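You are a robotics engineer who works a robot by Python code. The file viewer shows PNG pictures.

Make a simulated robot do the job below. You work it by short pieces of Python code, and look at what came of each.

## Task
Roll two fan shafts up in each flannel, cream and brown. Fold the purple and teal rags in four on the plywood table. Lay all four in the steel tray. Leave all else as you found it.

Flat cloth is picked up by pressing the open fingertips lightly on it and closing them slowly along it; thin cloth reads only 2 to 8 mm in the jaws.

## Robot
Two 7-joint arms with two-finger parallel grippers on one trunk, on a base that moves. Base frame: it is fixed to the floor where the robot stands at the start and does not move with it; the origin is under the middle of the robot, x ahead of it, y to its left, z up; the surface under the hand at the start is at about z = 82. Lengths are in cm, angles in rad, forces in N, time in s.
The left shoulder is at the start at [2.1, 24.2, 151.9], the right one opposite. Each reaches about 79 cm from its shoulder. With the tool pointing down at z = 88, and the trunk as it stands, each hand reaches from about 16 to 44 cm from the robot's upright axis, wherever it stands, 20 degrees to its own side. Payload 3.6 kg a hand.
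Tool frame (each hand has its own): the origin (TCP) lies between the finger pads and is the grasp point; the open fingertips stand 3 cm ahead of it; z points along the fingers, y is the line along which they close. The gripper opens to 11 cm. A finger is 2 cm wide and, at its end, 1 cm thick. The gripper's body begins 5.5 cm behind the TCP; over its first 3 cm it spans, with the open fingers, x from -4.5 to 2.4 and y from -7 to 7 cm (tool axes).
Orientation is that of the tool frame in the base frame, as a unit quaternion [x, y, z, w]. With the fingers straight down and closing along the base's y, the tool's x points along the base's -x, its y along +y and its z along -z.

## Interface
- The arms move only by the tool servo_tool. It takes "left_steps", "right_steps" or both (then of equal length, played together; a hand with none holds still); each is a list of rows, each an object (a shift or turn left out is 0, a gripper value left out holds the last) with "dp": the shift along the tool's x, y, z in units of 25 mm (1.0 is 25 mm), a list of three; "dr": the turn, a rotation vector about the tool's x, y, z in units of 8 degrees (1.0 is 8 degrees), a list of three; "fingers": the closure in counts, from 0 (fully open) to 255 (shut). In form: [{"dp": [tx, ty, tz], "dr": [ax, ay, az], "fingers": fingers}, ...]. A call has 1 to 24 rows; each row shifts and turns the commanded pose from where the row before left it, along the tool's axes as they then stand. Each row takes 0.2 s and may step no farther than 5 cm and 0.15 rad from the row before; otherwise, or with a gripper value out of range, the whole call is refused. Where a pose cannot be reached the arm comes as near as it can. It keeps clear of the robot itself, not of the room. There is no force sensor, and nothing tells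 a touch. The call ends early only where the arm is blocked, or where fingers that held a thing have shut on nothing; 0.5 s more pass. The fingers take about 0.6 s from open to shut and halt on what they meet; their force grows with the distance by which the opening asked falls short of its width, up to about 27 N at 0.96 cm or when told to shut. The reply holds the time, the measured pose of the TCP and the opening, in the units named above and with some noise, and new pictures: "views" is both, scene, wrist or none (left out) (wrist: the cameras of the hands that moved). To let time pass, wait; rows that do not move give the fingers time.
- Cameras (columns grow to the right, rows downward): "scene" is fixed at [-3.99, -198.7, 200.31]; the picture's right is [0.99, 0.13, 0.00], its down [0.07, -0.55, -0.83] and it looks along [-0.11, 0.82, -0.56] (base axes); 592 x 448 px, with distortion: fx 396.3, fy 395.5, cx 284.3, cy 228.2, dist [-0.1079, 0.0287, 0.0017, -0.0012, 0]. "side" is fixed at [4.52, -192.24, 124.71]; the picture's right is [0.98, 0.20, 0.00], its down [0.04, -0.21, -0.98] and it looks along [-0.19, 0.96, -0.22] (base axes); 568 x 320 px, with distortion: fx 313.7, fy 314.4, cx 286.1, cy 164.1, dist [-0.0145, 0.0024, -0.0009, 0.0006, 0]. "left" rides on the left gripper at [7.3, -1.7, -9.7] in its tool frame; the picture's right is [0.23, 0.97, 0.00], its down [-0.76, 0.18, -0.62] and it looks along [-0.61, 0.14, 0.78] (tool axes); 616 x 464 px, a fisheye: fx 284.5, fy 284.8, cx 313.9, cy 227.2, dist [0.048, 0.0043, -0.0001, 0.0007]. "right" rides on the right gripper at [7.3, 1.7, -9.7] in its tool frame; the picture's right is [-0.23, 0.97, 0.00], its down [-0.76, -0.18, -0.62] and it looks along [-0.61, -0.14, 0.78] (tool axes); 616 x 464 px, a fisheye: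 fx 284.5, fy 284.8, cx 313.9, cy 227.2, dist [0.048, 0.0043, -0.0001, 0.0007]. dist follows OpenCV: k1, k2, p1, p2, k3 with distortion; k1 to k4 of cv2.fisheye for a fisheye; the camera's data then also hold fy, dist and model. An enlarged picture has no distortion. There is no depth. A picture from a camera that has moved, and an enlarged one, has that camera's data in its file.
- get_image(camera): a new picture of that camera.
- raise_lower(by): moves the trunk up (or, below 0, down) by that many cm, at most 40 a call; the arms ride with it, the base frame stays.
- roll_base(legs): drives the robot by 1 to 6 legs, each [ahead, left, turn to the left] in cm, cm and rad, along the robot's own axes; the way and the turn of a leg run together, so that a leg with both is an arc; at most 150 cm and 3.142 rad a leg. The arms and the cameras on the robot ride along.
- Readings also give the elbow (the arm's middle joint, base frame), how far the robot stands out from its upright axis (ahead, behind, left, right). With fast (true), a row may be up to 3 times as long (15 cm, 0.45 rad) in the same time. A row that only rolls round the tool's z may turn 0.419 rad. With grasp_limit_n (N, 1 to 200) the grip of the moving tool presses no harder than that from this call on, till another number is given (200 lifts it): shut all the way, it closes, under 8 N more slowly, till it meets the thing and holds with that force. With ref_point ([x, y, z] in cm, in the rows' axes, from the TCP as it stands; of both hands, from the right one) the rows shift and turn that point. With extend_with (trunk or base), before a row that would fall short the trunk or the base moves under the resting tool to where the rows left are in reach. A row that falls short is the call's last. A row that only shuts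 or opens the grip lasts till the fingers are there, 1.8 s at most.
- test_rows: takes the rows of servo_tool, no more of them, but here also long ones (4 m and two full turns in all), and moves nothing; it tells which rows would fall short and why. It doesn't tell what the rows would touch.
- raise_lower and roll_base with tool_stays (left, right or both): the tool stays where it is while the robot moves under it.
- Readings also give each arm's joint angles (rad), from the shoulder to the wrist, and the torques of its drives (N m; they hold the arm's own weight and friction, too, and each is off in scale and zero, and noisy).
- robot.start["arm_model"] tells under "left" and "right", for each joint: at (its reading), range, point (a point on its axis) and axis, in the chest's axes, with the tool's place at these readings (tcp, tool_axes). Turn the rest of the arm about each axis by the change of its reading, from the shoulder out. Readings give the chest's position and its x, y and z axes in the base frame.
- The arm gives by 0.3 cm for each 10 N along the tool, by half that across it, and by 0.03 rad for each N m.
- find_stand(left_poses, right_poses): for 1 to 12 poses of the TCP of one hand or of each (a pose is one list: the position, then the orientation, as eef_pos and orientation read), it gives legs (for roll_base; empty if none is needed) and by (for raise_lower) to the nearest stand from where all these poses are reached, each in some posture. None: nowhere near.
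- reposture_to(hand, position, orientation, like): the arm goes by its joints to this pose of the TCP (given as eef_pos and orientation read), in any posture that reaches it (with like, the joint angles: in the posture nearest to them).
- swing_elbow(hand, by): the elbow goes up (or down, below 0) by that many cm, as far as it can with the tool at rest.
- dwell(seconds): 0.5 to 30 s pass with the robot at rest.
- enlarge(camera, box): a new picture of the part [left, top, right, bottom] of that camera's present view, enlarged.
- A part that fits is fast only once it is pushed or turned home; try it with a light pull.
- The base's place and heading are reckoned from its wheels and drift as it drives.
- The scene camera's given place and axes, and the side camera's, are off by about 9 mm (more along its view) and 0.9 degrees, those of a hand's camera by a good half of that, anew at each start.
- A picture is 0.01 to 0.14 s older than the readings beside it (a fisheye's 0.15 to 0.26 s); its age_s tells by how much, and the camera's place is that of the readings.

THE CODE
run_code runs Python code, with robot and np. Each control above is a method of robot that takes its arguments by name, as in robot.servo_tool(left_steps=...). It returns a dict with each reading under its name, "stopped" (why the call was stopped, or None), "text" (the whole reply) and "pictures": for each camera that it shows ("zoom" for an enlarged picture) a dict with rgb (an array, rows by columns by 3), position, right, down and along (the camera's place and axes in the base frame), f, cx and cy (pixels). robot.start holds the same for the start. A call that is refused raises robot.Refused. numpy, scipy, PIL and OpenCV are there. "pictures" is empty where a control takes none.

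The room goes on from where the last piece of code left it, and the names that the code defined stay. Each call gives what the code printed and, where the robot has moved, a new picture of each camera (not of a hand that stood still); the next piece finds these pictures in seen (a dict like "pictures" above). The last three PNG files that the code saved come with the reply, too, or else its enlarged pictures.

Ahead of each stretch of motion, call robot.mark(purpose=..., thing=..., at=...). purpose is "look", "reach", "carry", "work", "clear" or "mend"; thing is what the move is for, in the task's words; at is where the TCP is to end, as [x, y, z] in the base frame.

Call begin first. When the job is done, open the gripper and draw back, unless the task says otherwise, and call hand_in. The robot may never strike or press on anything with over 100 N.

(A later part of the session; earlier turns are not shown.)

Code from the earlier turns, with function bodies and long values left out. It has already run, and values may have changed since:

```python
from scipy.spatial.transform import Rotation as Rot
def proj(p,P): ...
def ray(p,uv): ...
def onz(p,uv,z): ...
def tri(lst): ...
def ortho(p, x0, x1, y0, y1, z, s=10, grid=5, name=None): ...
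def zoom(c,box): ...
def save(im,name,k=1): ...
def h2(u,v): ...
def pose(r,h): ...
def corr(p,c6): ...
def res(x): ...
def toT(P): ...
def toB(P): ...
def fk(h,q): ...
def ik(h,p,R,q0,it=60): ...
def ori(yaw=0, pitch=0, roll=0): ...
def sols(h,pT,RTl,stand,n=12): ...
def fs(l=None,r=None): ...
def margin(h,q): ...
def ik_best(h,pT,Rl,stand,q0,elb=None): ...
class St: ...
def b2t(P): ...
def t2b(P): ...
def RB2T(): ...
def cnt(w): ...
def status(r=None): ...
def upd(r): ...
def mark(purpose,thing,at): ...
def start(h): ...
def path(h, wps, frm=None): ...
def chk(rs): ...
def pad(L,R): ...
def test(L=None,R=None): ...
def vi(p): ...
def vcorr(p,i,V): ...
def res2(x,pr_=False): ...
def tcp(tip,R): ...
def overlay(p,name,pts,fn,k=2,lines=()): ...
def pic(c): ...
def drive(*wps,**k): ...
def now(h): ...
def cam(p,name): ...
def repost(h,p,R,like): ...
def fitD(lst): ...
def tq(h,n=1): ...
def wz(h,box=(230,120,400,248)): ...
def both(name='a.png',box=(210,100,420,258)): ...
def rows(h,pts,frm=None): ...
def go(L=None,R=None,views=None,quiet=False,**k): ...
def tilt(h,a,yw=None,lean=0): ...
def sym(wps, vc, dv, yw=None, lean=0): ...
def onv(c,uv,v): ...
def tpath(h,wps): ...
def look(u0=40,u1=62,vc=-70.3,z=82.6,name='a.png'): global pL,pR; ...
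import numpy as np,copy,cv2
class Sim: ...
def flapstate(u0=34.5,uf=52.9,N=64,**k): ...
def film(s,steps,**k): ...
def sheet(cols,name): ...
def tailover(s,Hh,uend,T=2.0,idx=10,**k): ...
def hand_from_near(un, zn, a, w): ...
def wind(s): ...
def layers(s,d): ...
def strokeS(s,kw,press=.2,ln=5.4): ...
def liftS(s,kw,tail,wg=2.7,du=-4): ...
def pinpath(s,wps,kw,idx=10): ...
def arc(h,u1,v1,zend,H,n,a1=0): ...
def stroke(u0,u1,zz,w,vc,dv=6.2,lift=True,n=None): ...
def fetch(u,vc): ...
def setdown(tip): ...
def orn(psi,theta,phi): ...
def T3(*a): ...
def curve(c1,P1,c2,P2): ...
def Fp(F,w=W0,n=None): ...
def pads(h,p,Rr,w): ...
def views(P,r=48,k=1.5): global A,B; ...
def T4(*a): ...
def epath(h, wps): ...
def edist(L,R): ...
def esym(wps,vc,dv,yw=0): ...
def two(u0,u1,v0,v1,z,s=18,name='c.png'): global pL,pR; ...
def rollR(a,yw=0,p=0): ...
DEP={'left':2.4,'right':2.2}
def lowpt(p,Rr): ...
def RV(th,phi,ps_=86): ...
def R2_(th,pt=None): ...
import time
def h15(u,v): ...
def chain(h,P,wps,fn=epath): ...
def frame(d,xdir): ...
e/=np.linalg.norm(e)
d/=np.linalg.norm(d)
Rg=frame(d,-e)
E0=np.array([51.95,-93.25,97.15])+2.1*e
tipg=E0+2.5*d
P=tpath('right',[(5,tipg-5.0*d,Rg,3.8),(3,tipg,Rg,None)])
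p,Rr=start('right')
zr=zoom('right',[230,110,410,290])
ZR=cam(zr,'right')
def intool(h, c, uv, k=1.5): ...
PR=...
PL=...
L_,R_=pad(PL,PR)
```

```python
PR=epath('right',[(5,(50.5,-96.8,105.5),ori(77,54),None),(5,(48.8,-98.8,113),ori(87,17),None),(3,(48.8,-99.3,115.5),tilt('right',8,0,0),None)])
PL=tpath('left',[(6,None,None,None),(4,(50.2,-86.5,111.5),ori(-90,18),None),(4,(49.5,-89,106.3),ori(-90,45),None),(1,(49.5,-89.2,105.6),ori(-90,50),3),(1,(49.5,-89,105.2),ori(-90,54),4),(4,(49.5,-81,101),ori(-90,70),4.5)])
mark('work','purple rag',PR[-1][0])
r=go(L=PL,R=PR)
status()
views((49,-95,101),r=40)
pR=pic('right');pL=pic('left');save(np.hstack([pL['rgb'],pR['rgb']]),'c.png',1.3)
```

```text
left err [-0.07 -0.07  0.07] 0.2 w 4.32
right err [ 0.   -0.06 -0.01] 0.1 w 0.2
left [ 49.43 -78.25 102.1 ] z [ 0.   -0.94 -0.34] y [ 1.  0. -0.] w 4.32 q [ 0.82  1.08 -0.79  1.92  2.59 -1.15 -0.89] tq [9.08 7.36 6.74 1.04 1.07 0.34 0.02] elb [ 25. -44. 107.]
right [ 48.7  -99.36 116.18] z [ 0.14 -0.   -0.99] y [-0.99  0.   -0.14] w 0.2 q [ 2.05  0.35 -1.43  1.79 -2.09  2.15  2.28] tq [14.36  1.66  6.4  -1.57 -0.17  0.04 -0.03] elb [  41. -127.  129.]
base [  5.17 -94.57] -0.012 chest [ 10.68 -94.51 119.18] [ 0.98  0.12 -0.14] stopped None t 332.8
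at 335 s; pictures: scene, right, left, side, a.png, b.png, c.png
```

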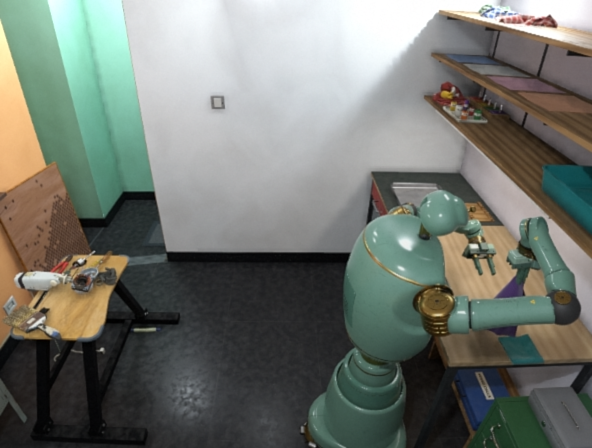

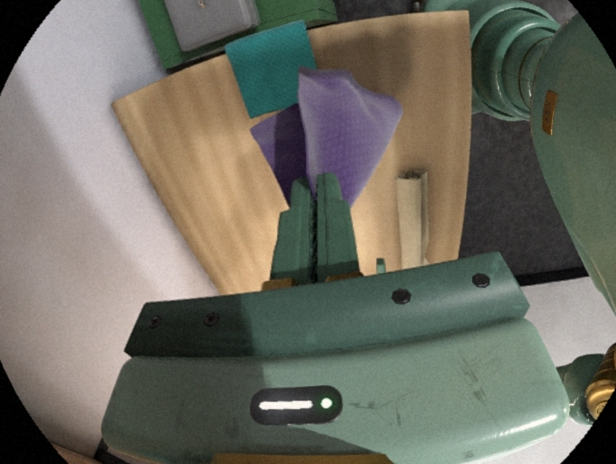

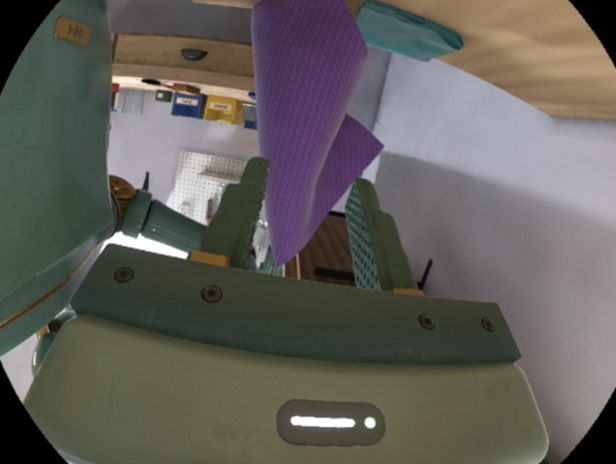

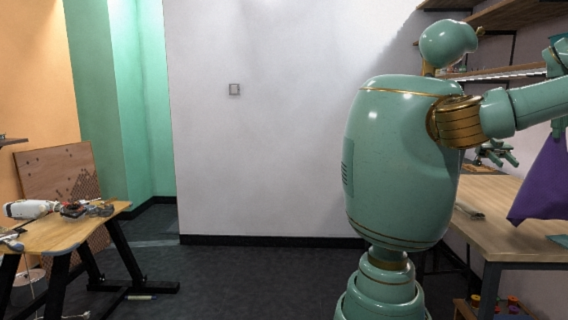

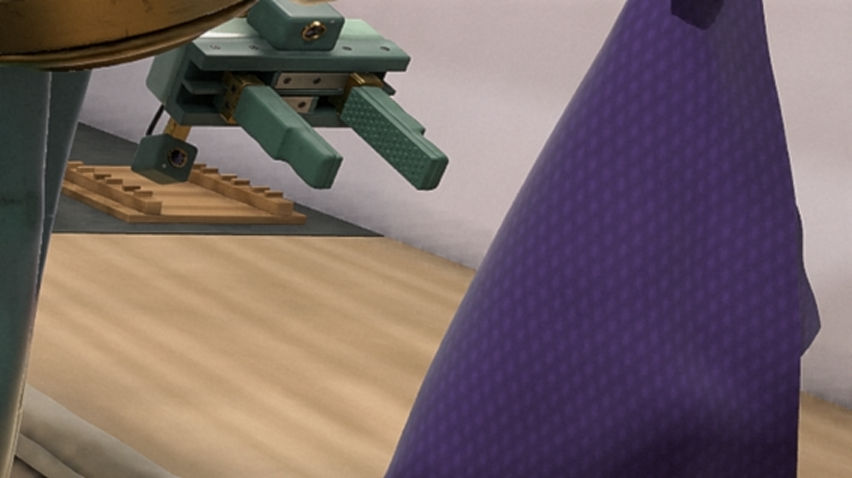

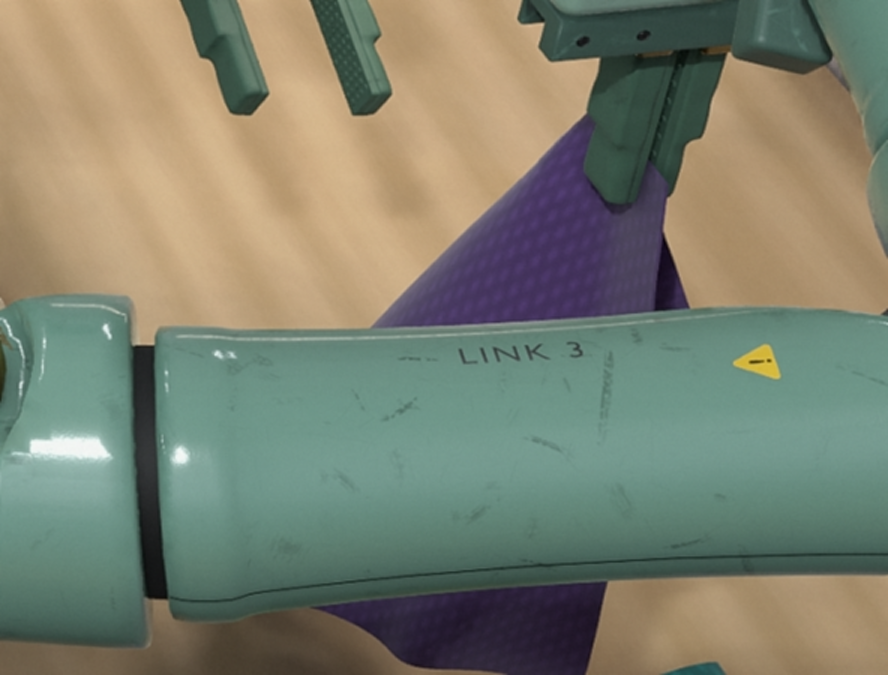

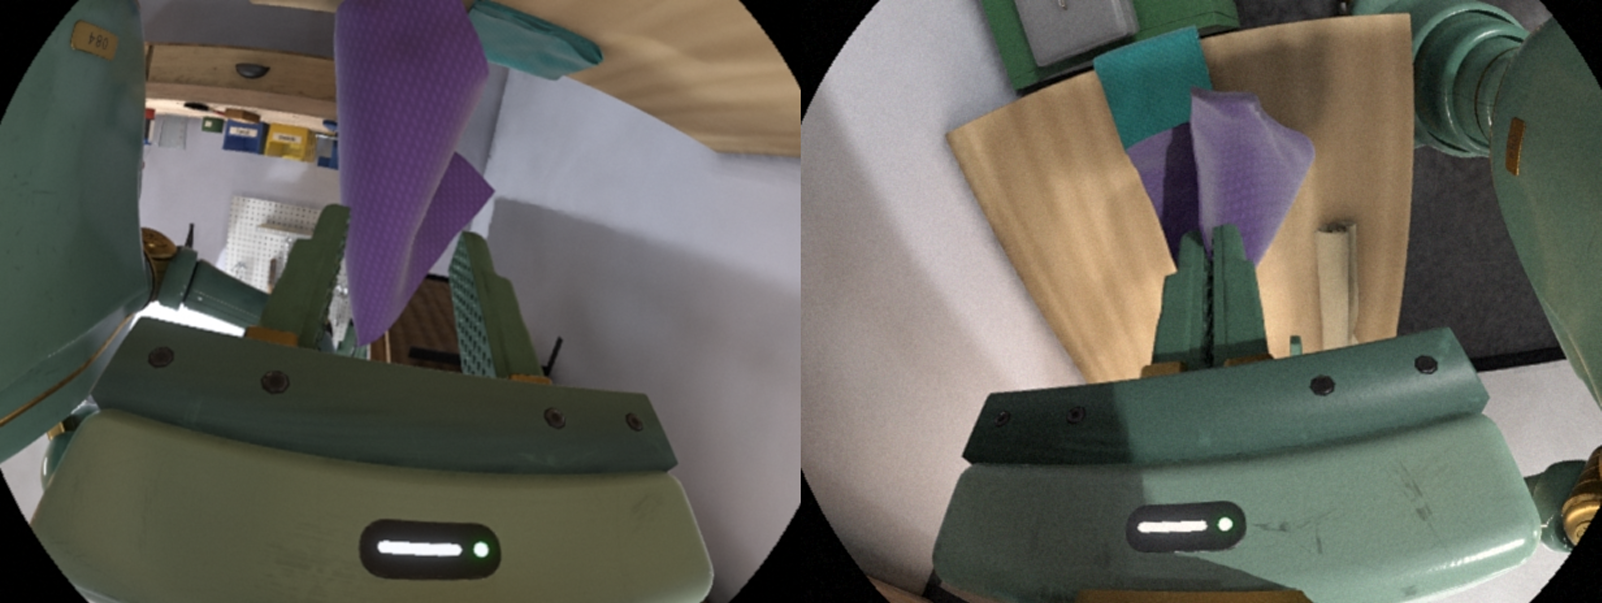

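```python
time.sleep(1.5)
zl=zoom('left',[220,30,430,280]);ZL=cam(zl,'left');save(zl,'a.png',2)
zr=zoom('right',[230,50,420,230]);ZR=cam(zr,'right');save(zr,'b.png',2)
z=zoom('side',[490,110,567,235]);B=cam(z,'side');save(z,'c.png',2)
```

```text
at 339 s; pictures: a.png, b.png, c.png
```

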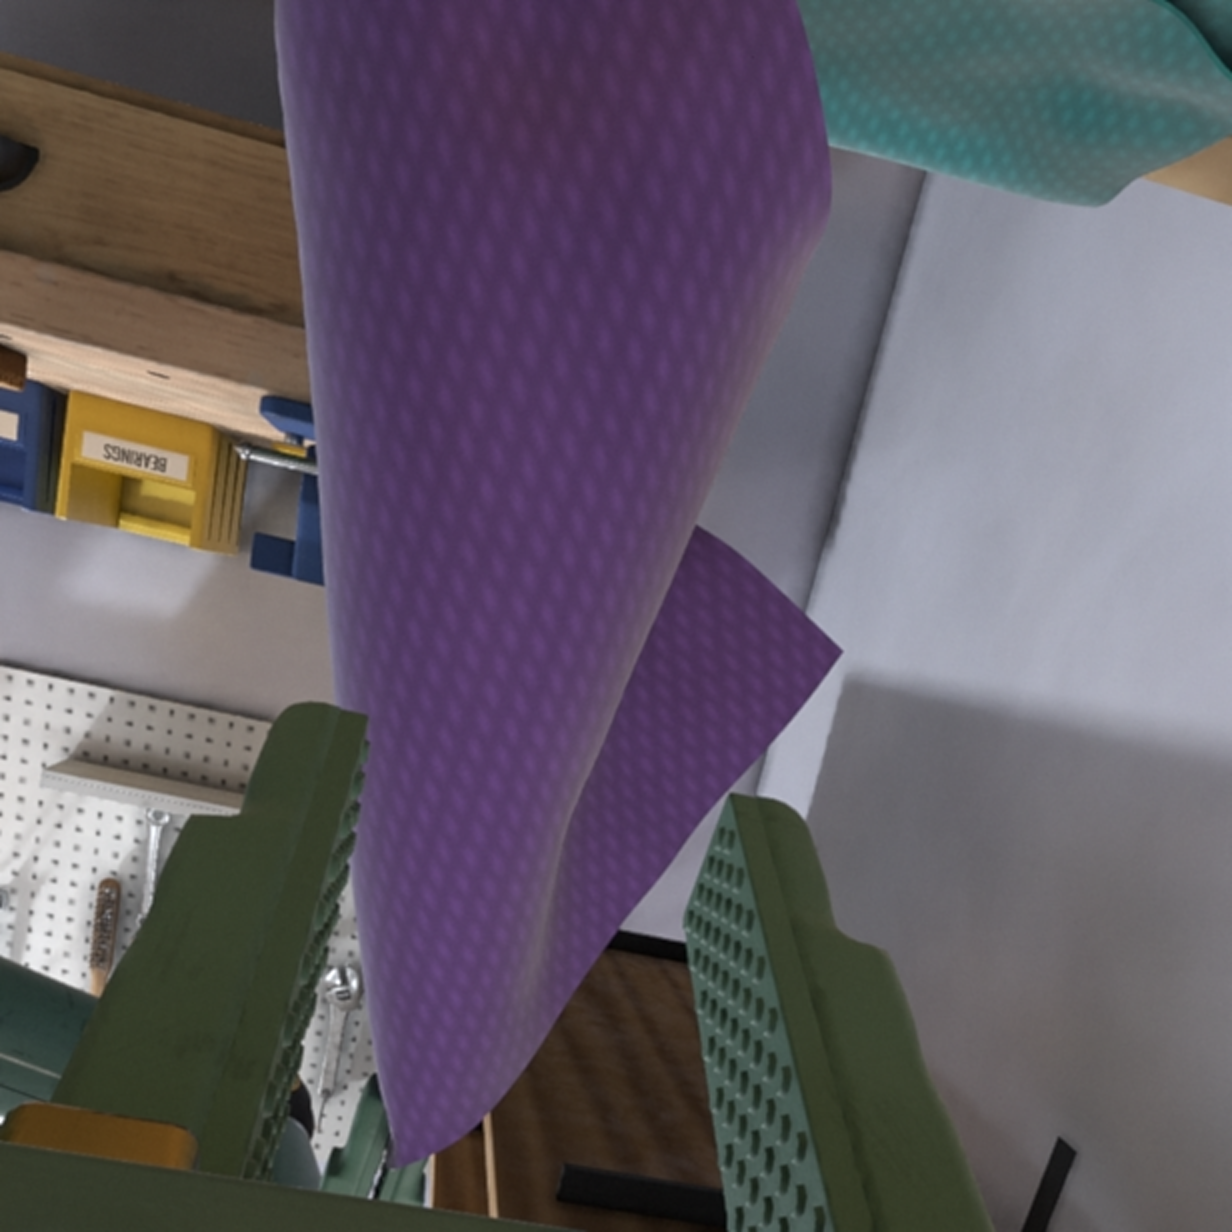

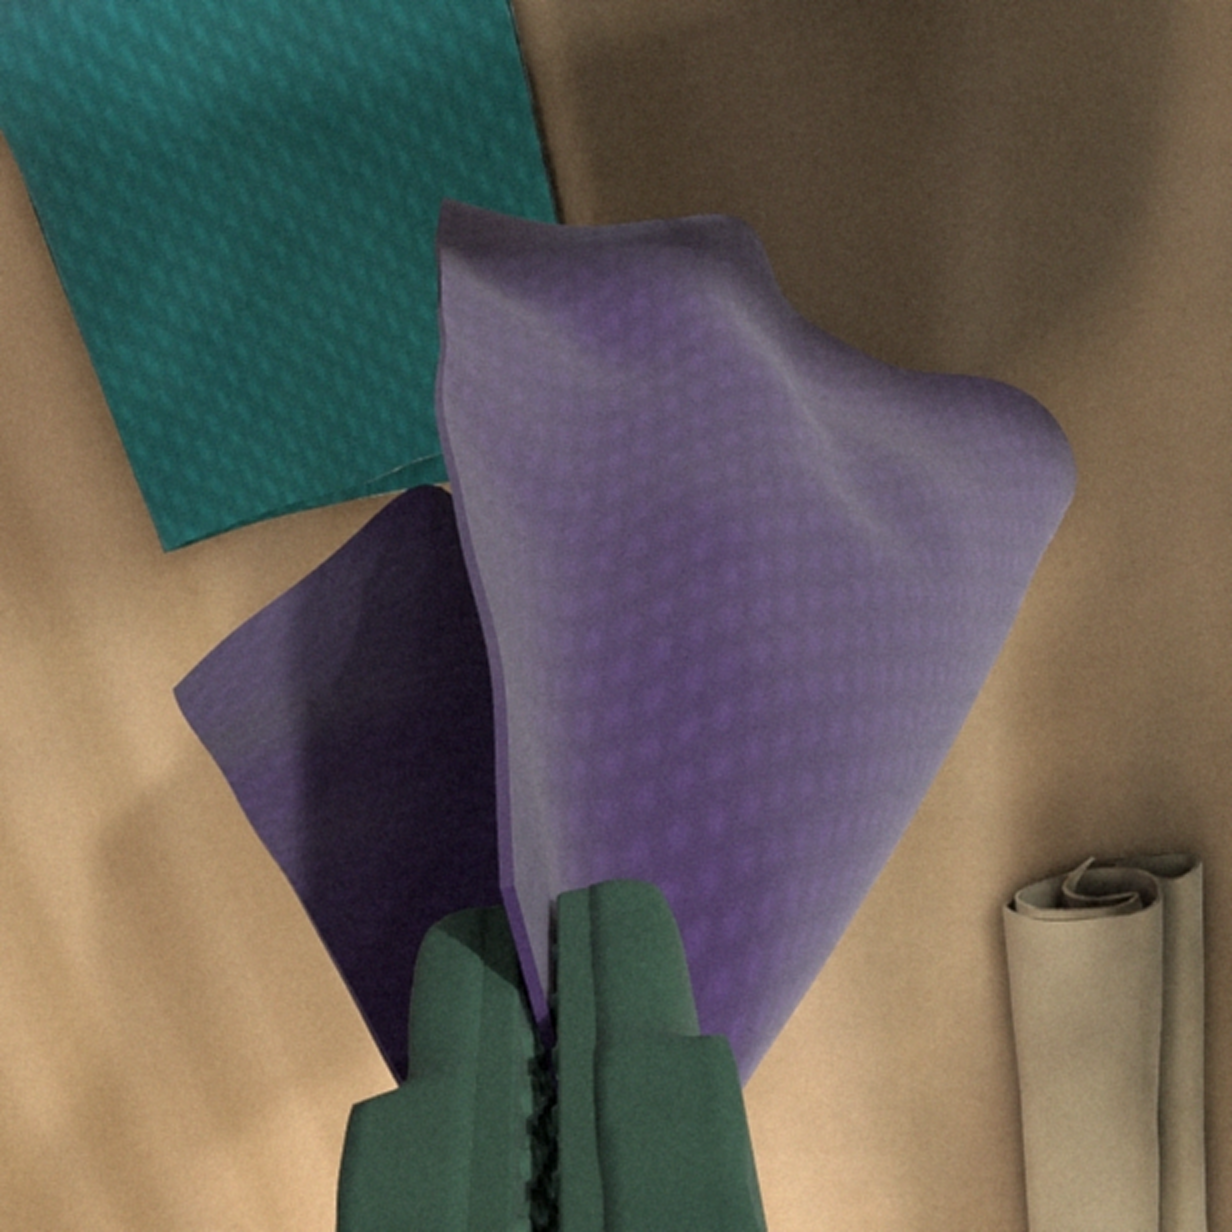

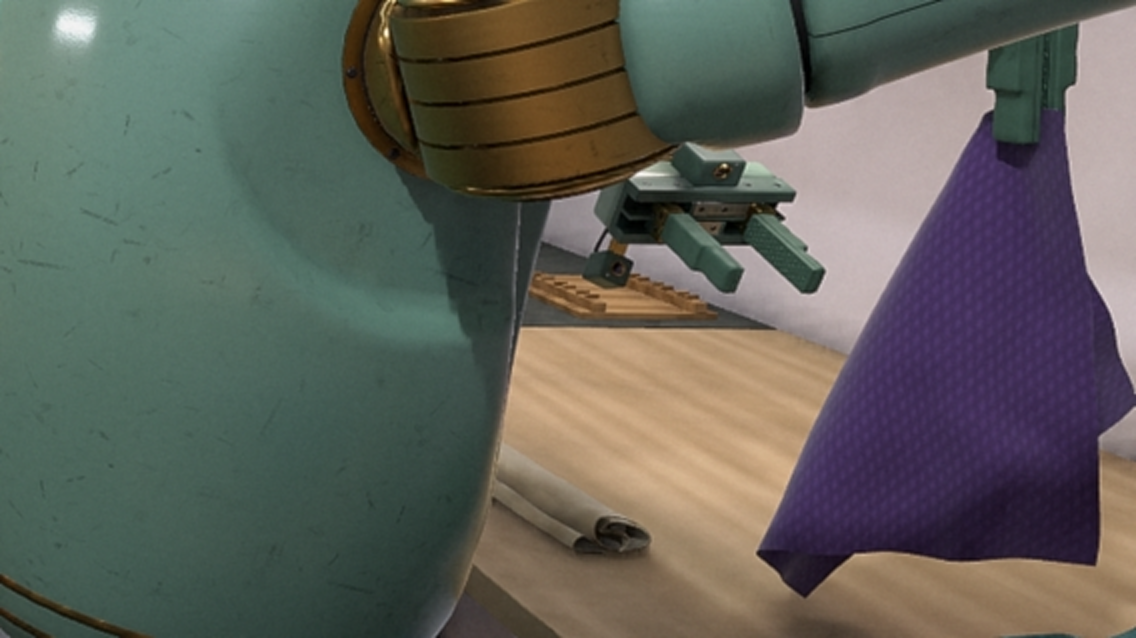

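```python
print('C2',T3((ZL,(843,652)),(ZR,(174,691))),T3((ZL,(843,652)),(ZR,(174,691)),(B,(1138,402))))
print('held');E=curve(ZL,[(810,695),(770,745),(690,840),(610,945),(540,1050)],ZR,[(174,691),(230,785),(300,895),(400,1085),(470,1230)])
print('lower');E2=curve(ZL,[(810,620),(770,580),(735,550),(697,526)],ZR,[(174,691),(230,630),(320,570),(410,490),(450,490)])
print('C4',T3((ZR,(447,202)),(B,(1097,565))))
print('bulge');curve(ZL,[(828,210),(750,400),(697,526),(620,700),(570,830)],B,[(1030,160),(1000,300),(950,500),(930,560)])
```

```text
C2 (array([ 58.56, -97.93,  98.03]), [0.55, 0.55]) (array([ 58.82, -98.33,  98.03]), [0.67, 0.62, 0.52])
held
(810, 695) [ 58.06 -98.33  99.24] [0.47, 0.47]
(770, 745) [ 57.42 -98.81 100.73] [0.4, 0.4]
(690, 840) [ 56.04 -99.85 103.83] [0.29, 0.29]
(610, 945) [  54.5  -101.04  107.54] [0.06, 0.06]
(540, 1050) [ 52.54 -97.42 109.96] [0.0, 0.0]
lower
(810, 620) [ 57.18 -98.67  97.16] [0.0, 0.0]
(770, 580) [ 55.95 -99.02  96.41] [0.01, 0.01]
(735, 550) [ 54.92 -99.49  95.85] [0.0, 0.0]
(697, 526) [ 53.82 -99.72  95.49] [0.0, 0.0]
C4 (array([  53.75, -103.83,   90.16]), [0.34, 0.34])
bulge
(828, 210) [ 53.85 -93.56  89.79] [0.0, 0.0]
(750, 400) [ 53.38 -94.42  93.27] [0.02, 0.02]
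(697, 526) [ 53.01 -95.04  95.94] [0.01, 0.01]
(620, 700) [ 52.35 -96.14 100.13] [0.04, 0.04]
(570, 830) [ 51.93 -96.89 103.61] [0.0, 0.0]
at 339 s; pictures: none, as the robot has not moved
```

```python
Rt=Rot.from_euler('y',-8,degrees=True)*ori(170)
PR=epath('right',[(1,None,Rot.from_euler('y',-8,degrees=True)*ori(94),None),(9,None,Rot.from_euler('y',-8,degrees=True)*ori(163),None),(2,None,Rt,None)])
test(R=PR)
mark('work','purple rag',PR[-1][0])
r=go(R=PR);status()
time.sleep(2)
pR=pic('right');pL=pic('left');save(np.hstack([pL['rgb'],pR['rgb']]),'c.png',1.3)
```

```text
right 12 (np.float64(0.0), np.float64(0.134)) every row is in reach
right err [-0.01 -0.05  0.04] 0.3 w 0.2
left [ 49.38 -78.19 102.08] z [ 0.   -0.94 -0.35] y [ 1.  0. -0.] w 4.32 q [ 0.82  1.08 -0.79  1.92  2.59 -1.15 -0.89] tq [9.43 6.6  6.69 1.33 0.94 0.41 0.02] elb [ 25. -44. 107.]
right [ 48.7  -99.35 116.23] z [ 0.14  0.   -0.99] y [-0.17 -0.99 -0.03] w 0.2 q [ 2.16  0.36 -1.56  1.78 -1.92  1.99  0.94] tq [13.3   2.61  6.53 -1.66 -0.14 -0.1  -0.01] elb [  39. -127.  132.]
base [  5.17 -94.57] -0.012 chest [ 10.67 -94.51 119.18] [ 0.98  0.12 -0.14] stopped None t 341.4
at 344 s; pictures: scene, right, side, c.png
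```

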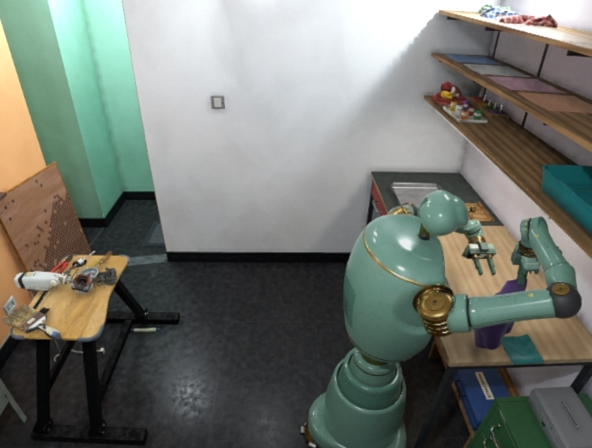

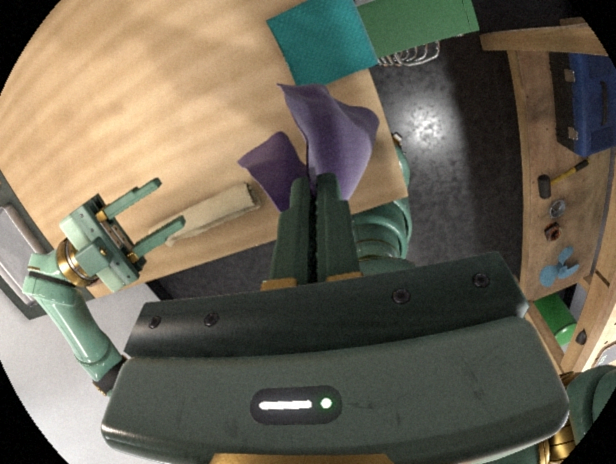

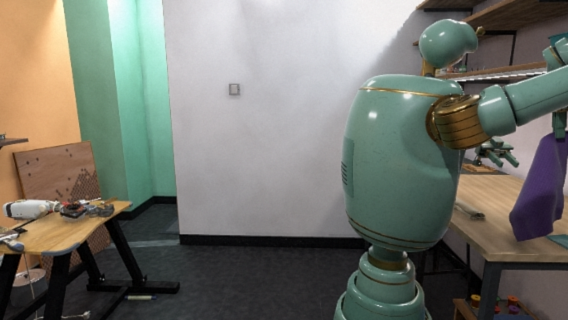

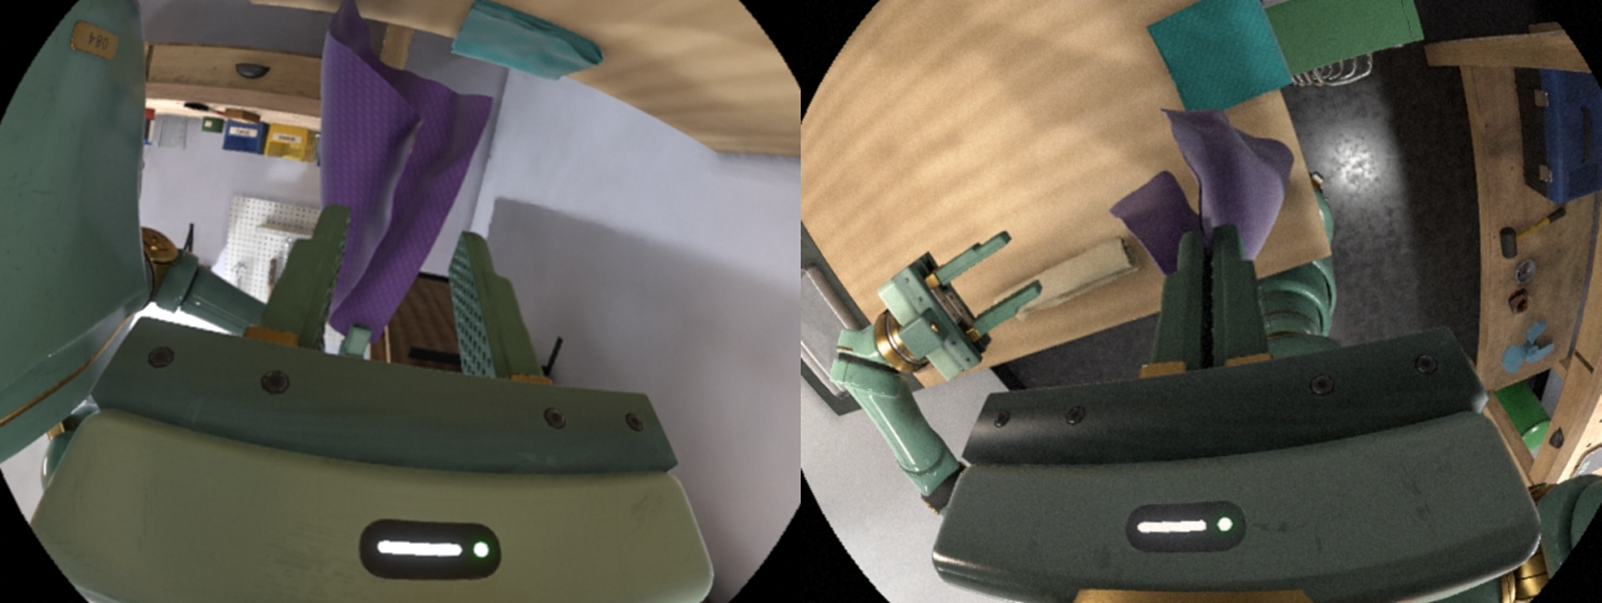

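```python
zl=zoom('left',[230,40,410,270]);ZL=cam(zl,'left');save(zl,'a.png',2)
zr=zoom('right',[210,100,340,230]);ZR=cam(zr,'right');save(zr,'b.png',2)
z=zoom('side',[490,125,567,245]);B=cam(z,'side');save(z,'c.png',2)
```

```text
at 344 s; pictures: a.png, b.png, c.png
```

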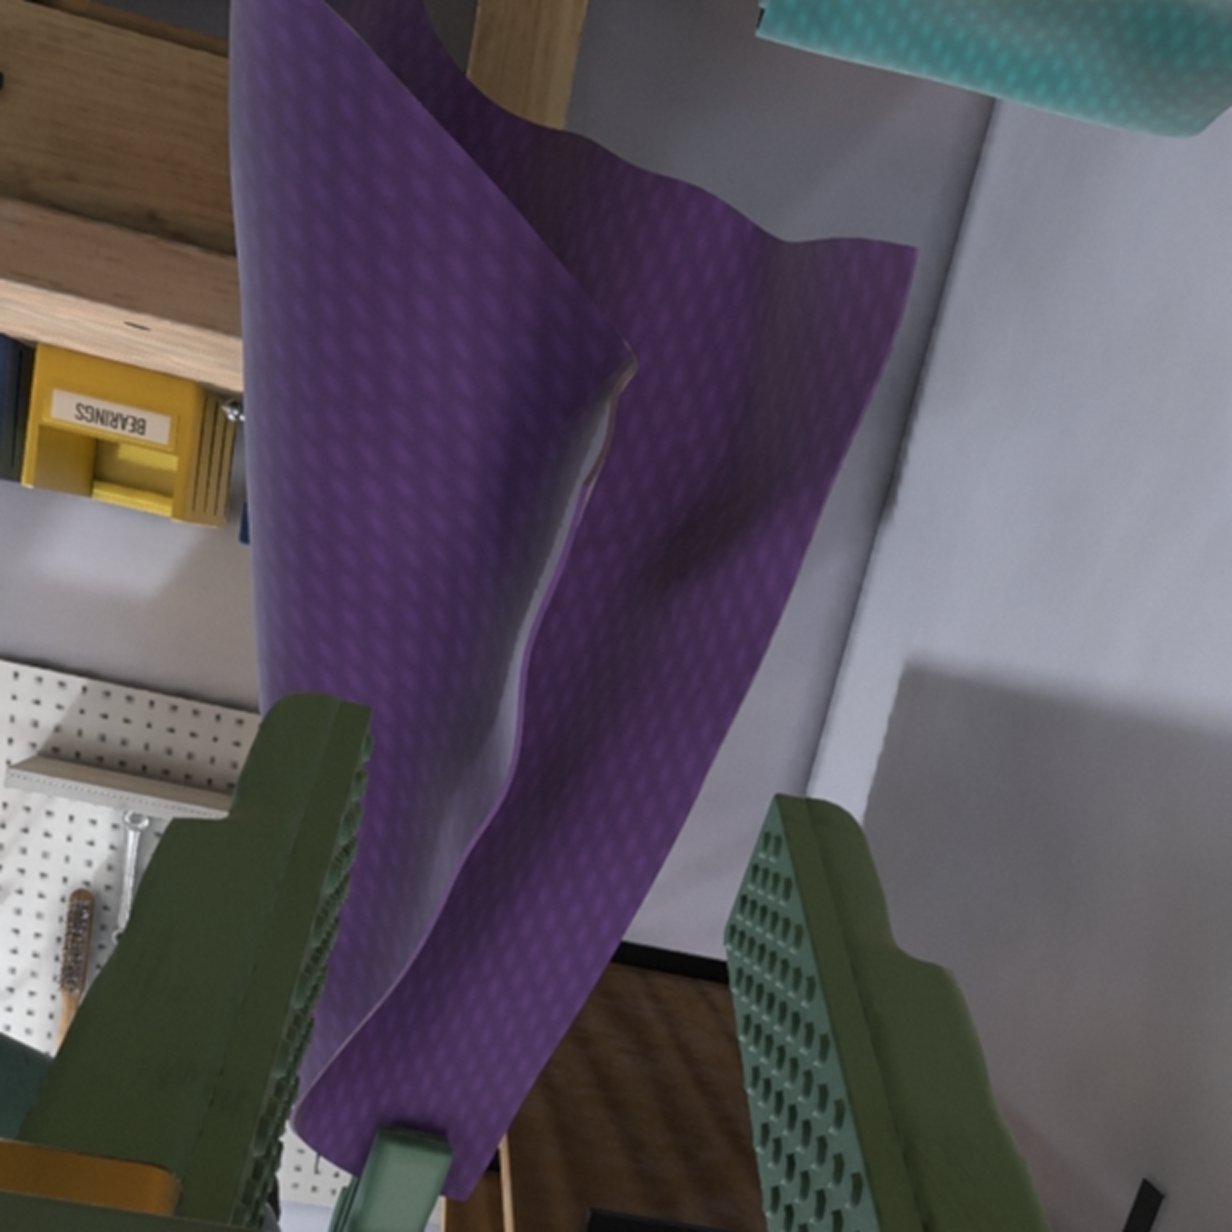

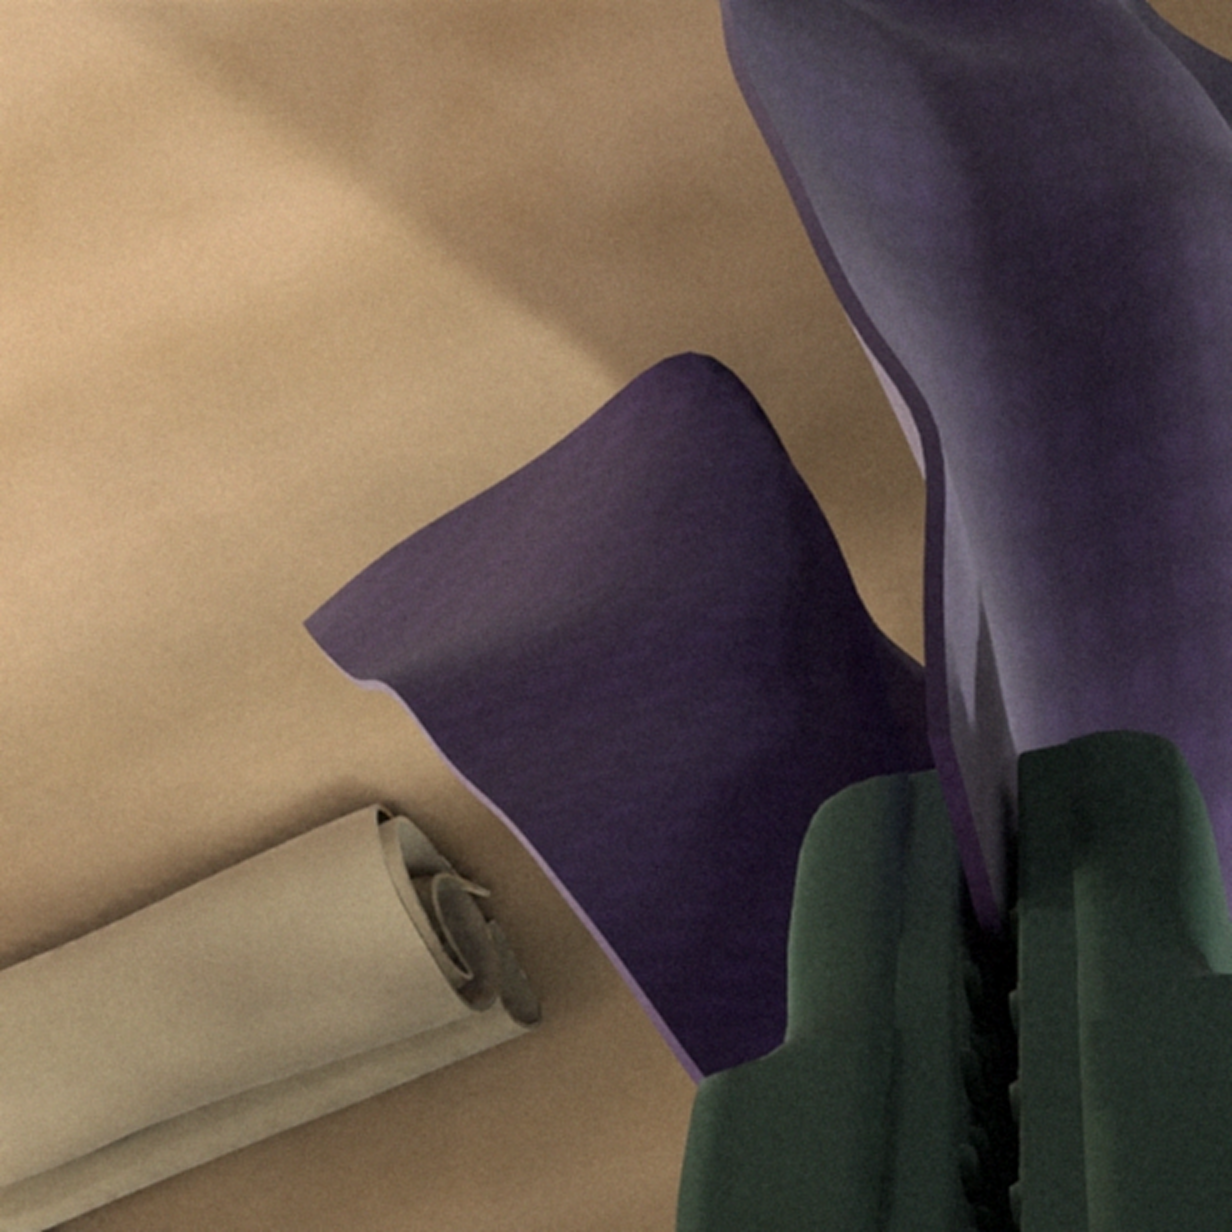

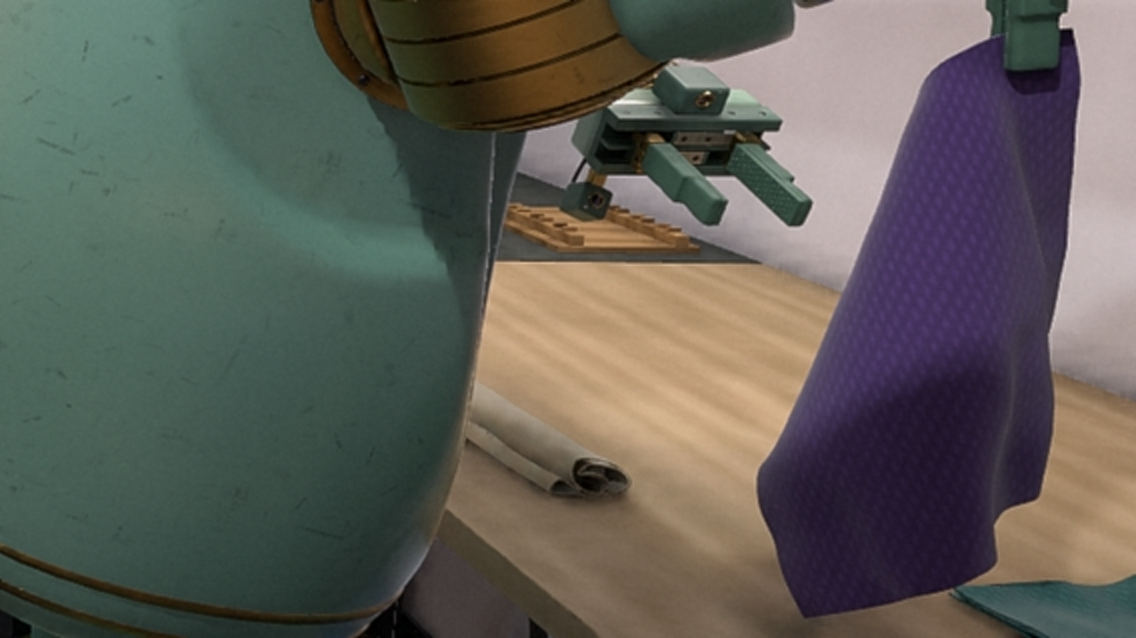

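```python
print('C2',T3((ZL,(586,492)),(ZR,(303,623))),'fold',T3((ZL,(634,362)),(ZR,(690,352))))
print('held');E=curve(ZL,[(568,540),(550,585),(527,660),(520,740),(505,800),(460,870),(410,965)],ZR,[(303,623),(355,678),(385,685),(440,755),(520,835),(600,940),(700,1080)])
print('lower');E2=curve(ZR,[(350,582),(400,545),(480,495),(560,440),(640,372)],ZL,[(586,492),(603,455),(612,420),(620,390),(634,362),(625,342)])
pRt,RR=now('right');tipR=pRt+RR.apply([0,0,3])
print('right tip seen by left',proj(ZL,np.array([tipR+RR.apply([x,-1.1,0]) for x in(-1,1)]))*2)
```

```text
C2 (array([ 49.54, -88.9 ,  97.01]), [0.0, 0.0]) fold (array([ 50.31, -94.41,  94.15]), [0.01, 0.01])
held
(568, 540) [ 49.44 -89.3   97.75] [0.0, 0.0]
(550, 585) [ 49.33 -89.7   98.49] [0.01, 0.01]
(527, 660) [ 49.23 -90.38  99.79] [0.01, 0.01]
(520, 740) [ 49.42 -91.14 101.24] [0.0, 0.0]
(505, 800) [ 49.41 -91.88 102.49] [0.0, 0.0]
(460, 870) [ 48.86 -92.81 104.19] [0.01, 0.01]
(410, 965) [ 48.23 -94.23 106.77] [0.01, 0.01]
lower
(350, 582) [ 49.7  -89.55  96.52] [0.0, 0.0]
(400, 545) [ 49.8  -90.22  96.04] [0.0, 0.0]
(480, 495) [ 49.9  -91.35  95.53] [0.0, 0.0]
(560, 440) [ 50.04 -92.46  94.84] [0.0, 0.0]
(640, 372) [ 50.3  -93.7   94.26] [0.05, 0.05]
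right tip seen by left [[ 376.56 1155.94]
 [ 449.18 1171.88]]
at 344 s; pictures: none, as the robot has not moved
```

```python
e=np.array([-.09,-.47,.88]);e/=np.linalg.norm(e)
d=np.array([.10,-.87,-.47]);d-=e*(d@e);d/=np.linalg.norm(d)
Rg=frame(d,-e);E0=np.array([49.54,-88.9,97.0])+2.1*e;tipg=E0+2.4*d
P=tpath('left',[(2,tipg-6.0*d,Rg,3.8),(4,tipg,Rg,None)])
test(L=P)
mark('reach','purple rag',P[-1][0])
r=go(L=P)
zl=zoom('left',[230,100,410,280]);ZL=cam(zl,'left');save(zl,'a.png',1.5)
zr=zoom('right',[190,100,330,240]);ZR=cam(zr,'right');save(zr,'b.png',1.5)
```

```text
left 6 (np.float64(3.34), np.float64(0.096)) every row is in reach
left err [-0.03 -0.12 -0.04] 0.5 w 3.81
at 346 s; pictures: scene, left, side, a.png, b.png
```

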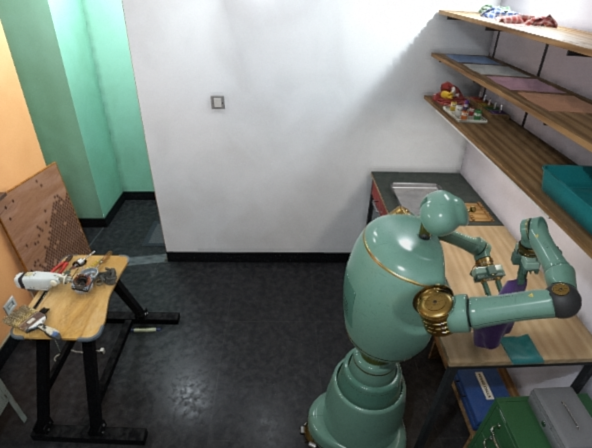

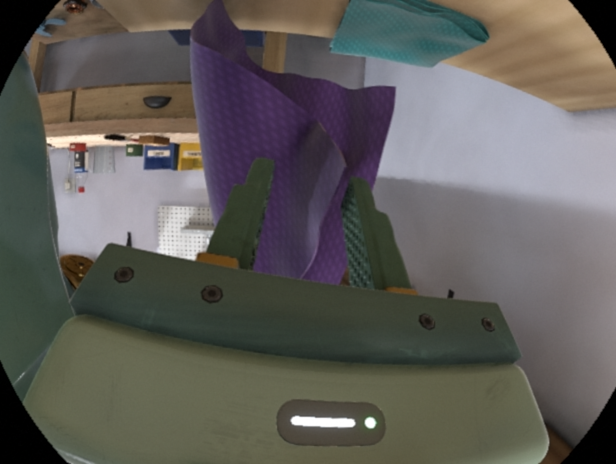

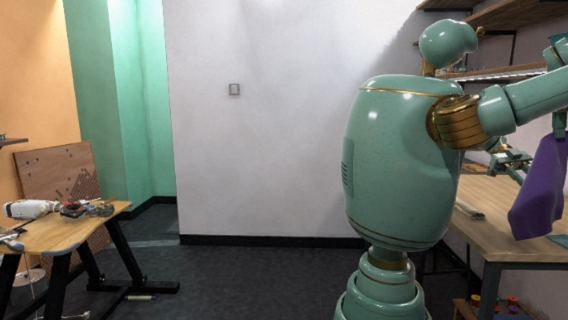

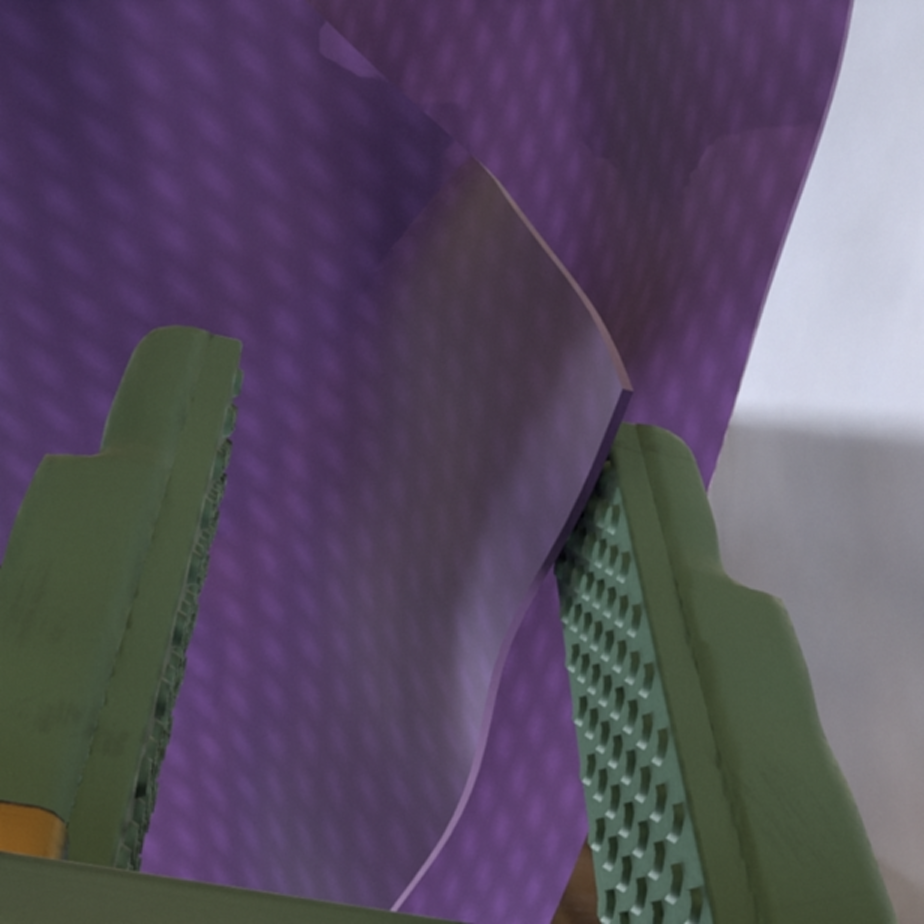

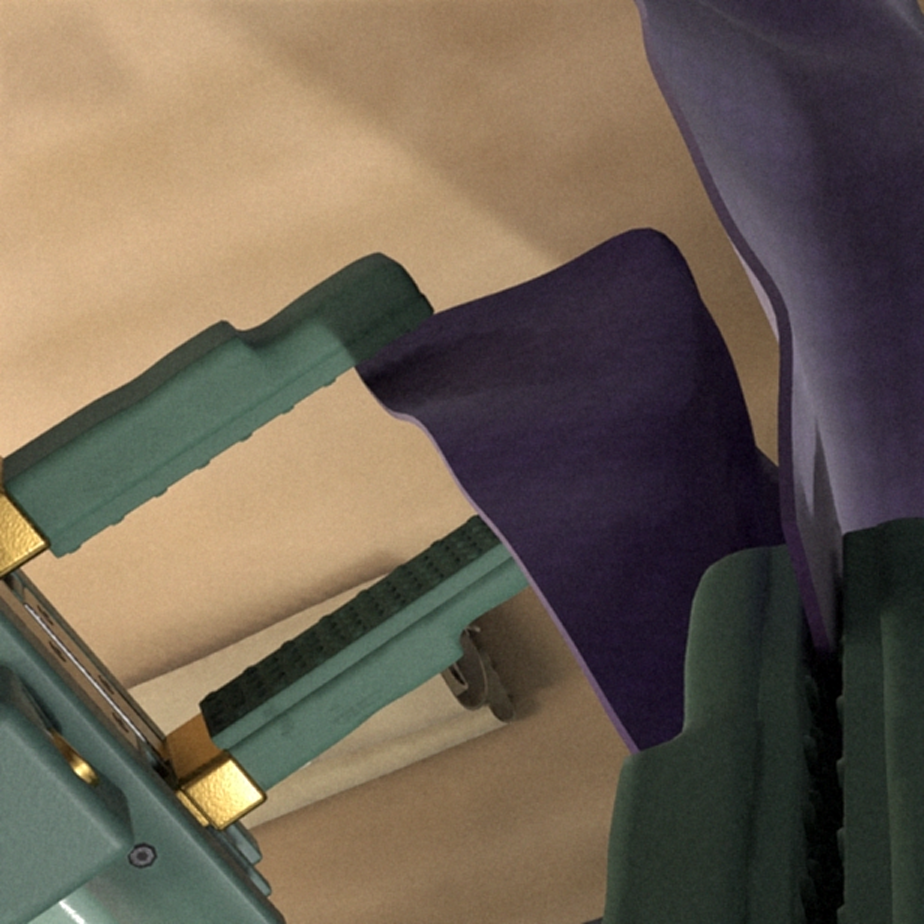

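```python
zl=zoom('left',[230,100,410,280]);ZL=cam(zl,'left');save(zl,'a.png',1.5)
zr=zoom('right',[190,100,330,240]);ZR=cam(zr,'right')
p,Rr=now('left');overlay(ZR,'right',[],'b.png',1.5,lines=pads('left',p,Rr,3.8))
```

```text
at 349 s; pictures: a.png, b.png
```

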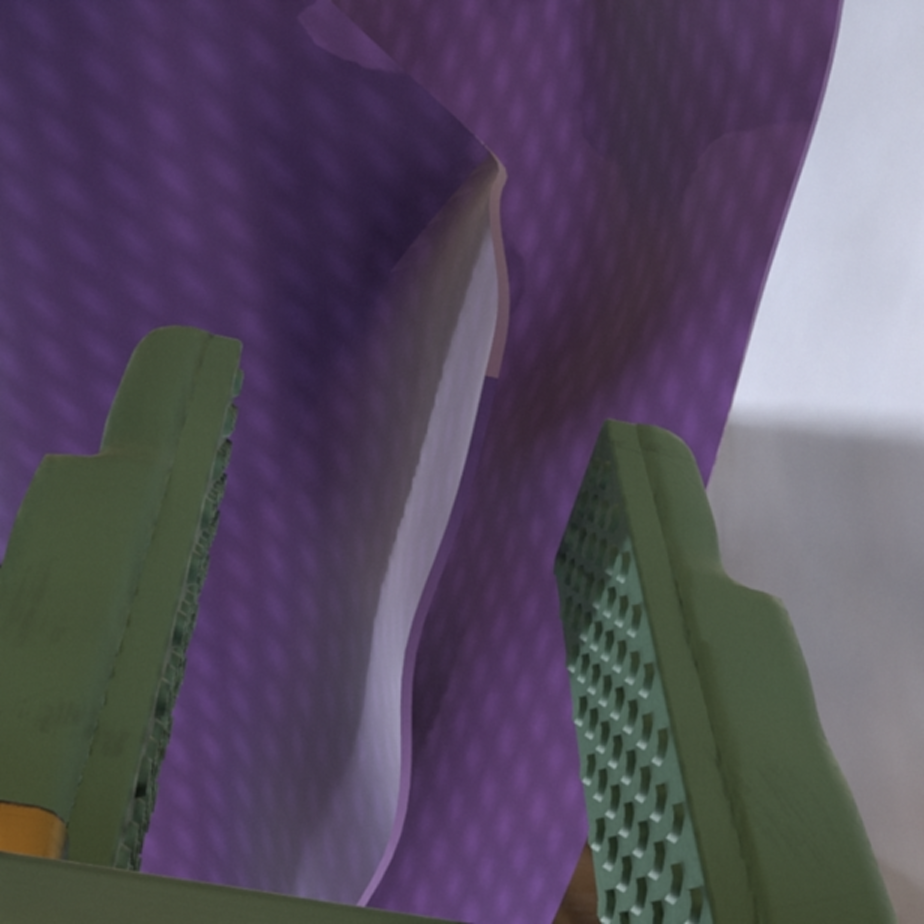

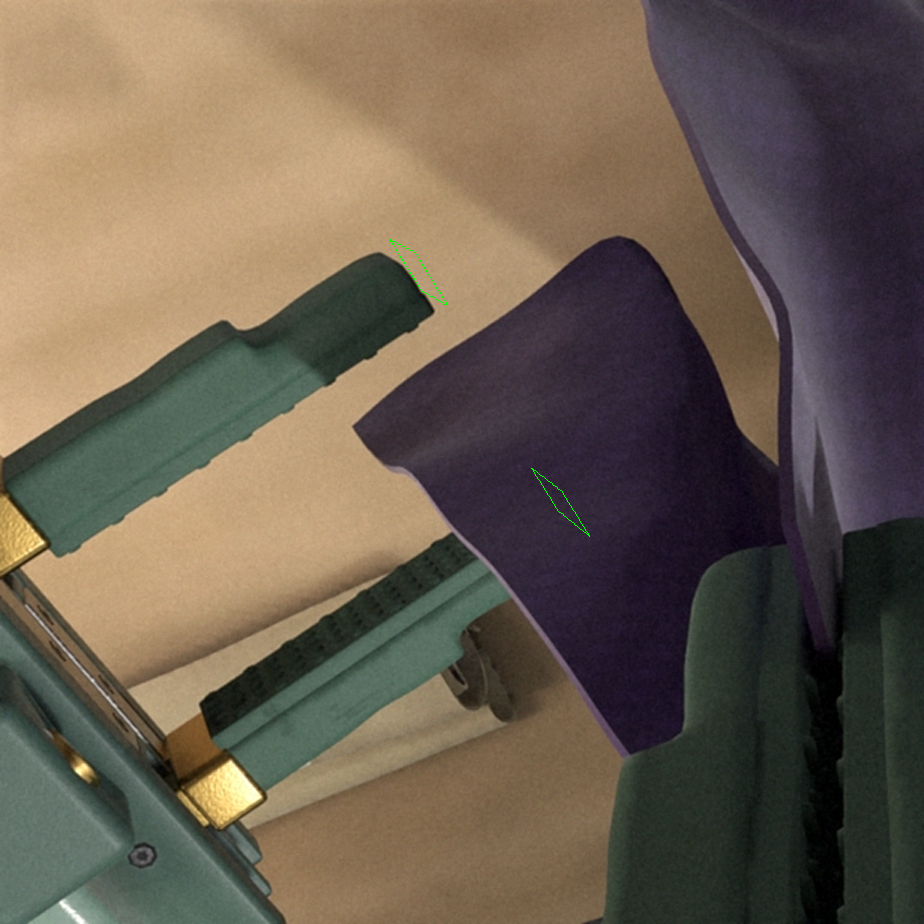

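```python
p,Rr=start('left')
r=go(L=[(p,Rr,1.2),(p,Rr,0)])
zl=zoom('left',[230,100,410,280]);ZL=cam(zl,'left');save(zl,'a.png',1.5)
zr=zoom('right',[190,100,330,240]);ZR=cam(zr,'right');save(zr,'b.png',1.5)
DEP['left']=2.1;LEAN={'left':0,'right':0}
Ry=lambda a:Rot.from_euler('y',-a,degrees=True)
PL=epath('left',[(6,(48.5,-88.3,105.5),Ry(4)*ori(-92,32),None),(6,(47.5,-88.0,112),tilt('left',8,0,0),None)])
PR=epath('right',[(6,(48,-104.3,114),Ry(8)*ori(130),None),(6,(47.5,-108.0,112),tilt('right',8,0,0),None)])
test(L=PL,R=PR);print(edist(PL,PR))
```

```text
left err [-0.11 -0.07 -0.01] 0.3 w 0.2
left 12 (np.float64(1.29), np.float64(0.094)) right 12 (np.float64(0.96), np.float64(0.116)) every row is in reach
[18.7 18.4 18.2 18.1 18.1 18.1 18.2 18.4 18.7 19.1 19.5 20. ]
at 351 s; pictures: scene, left, side, a.png, b.png
```

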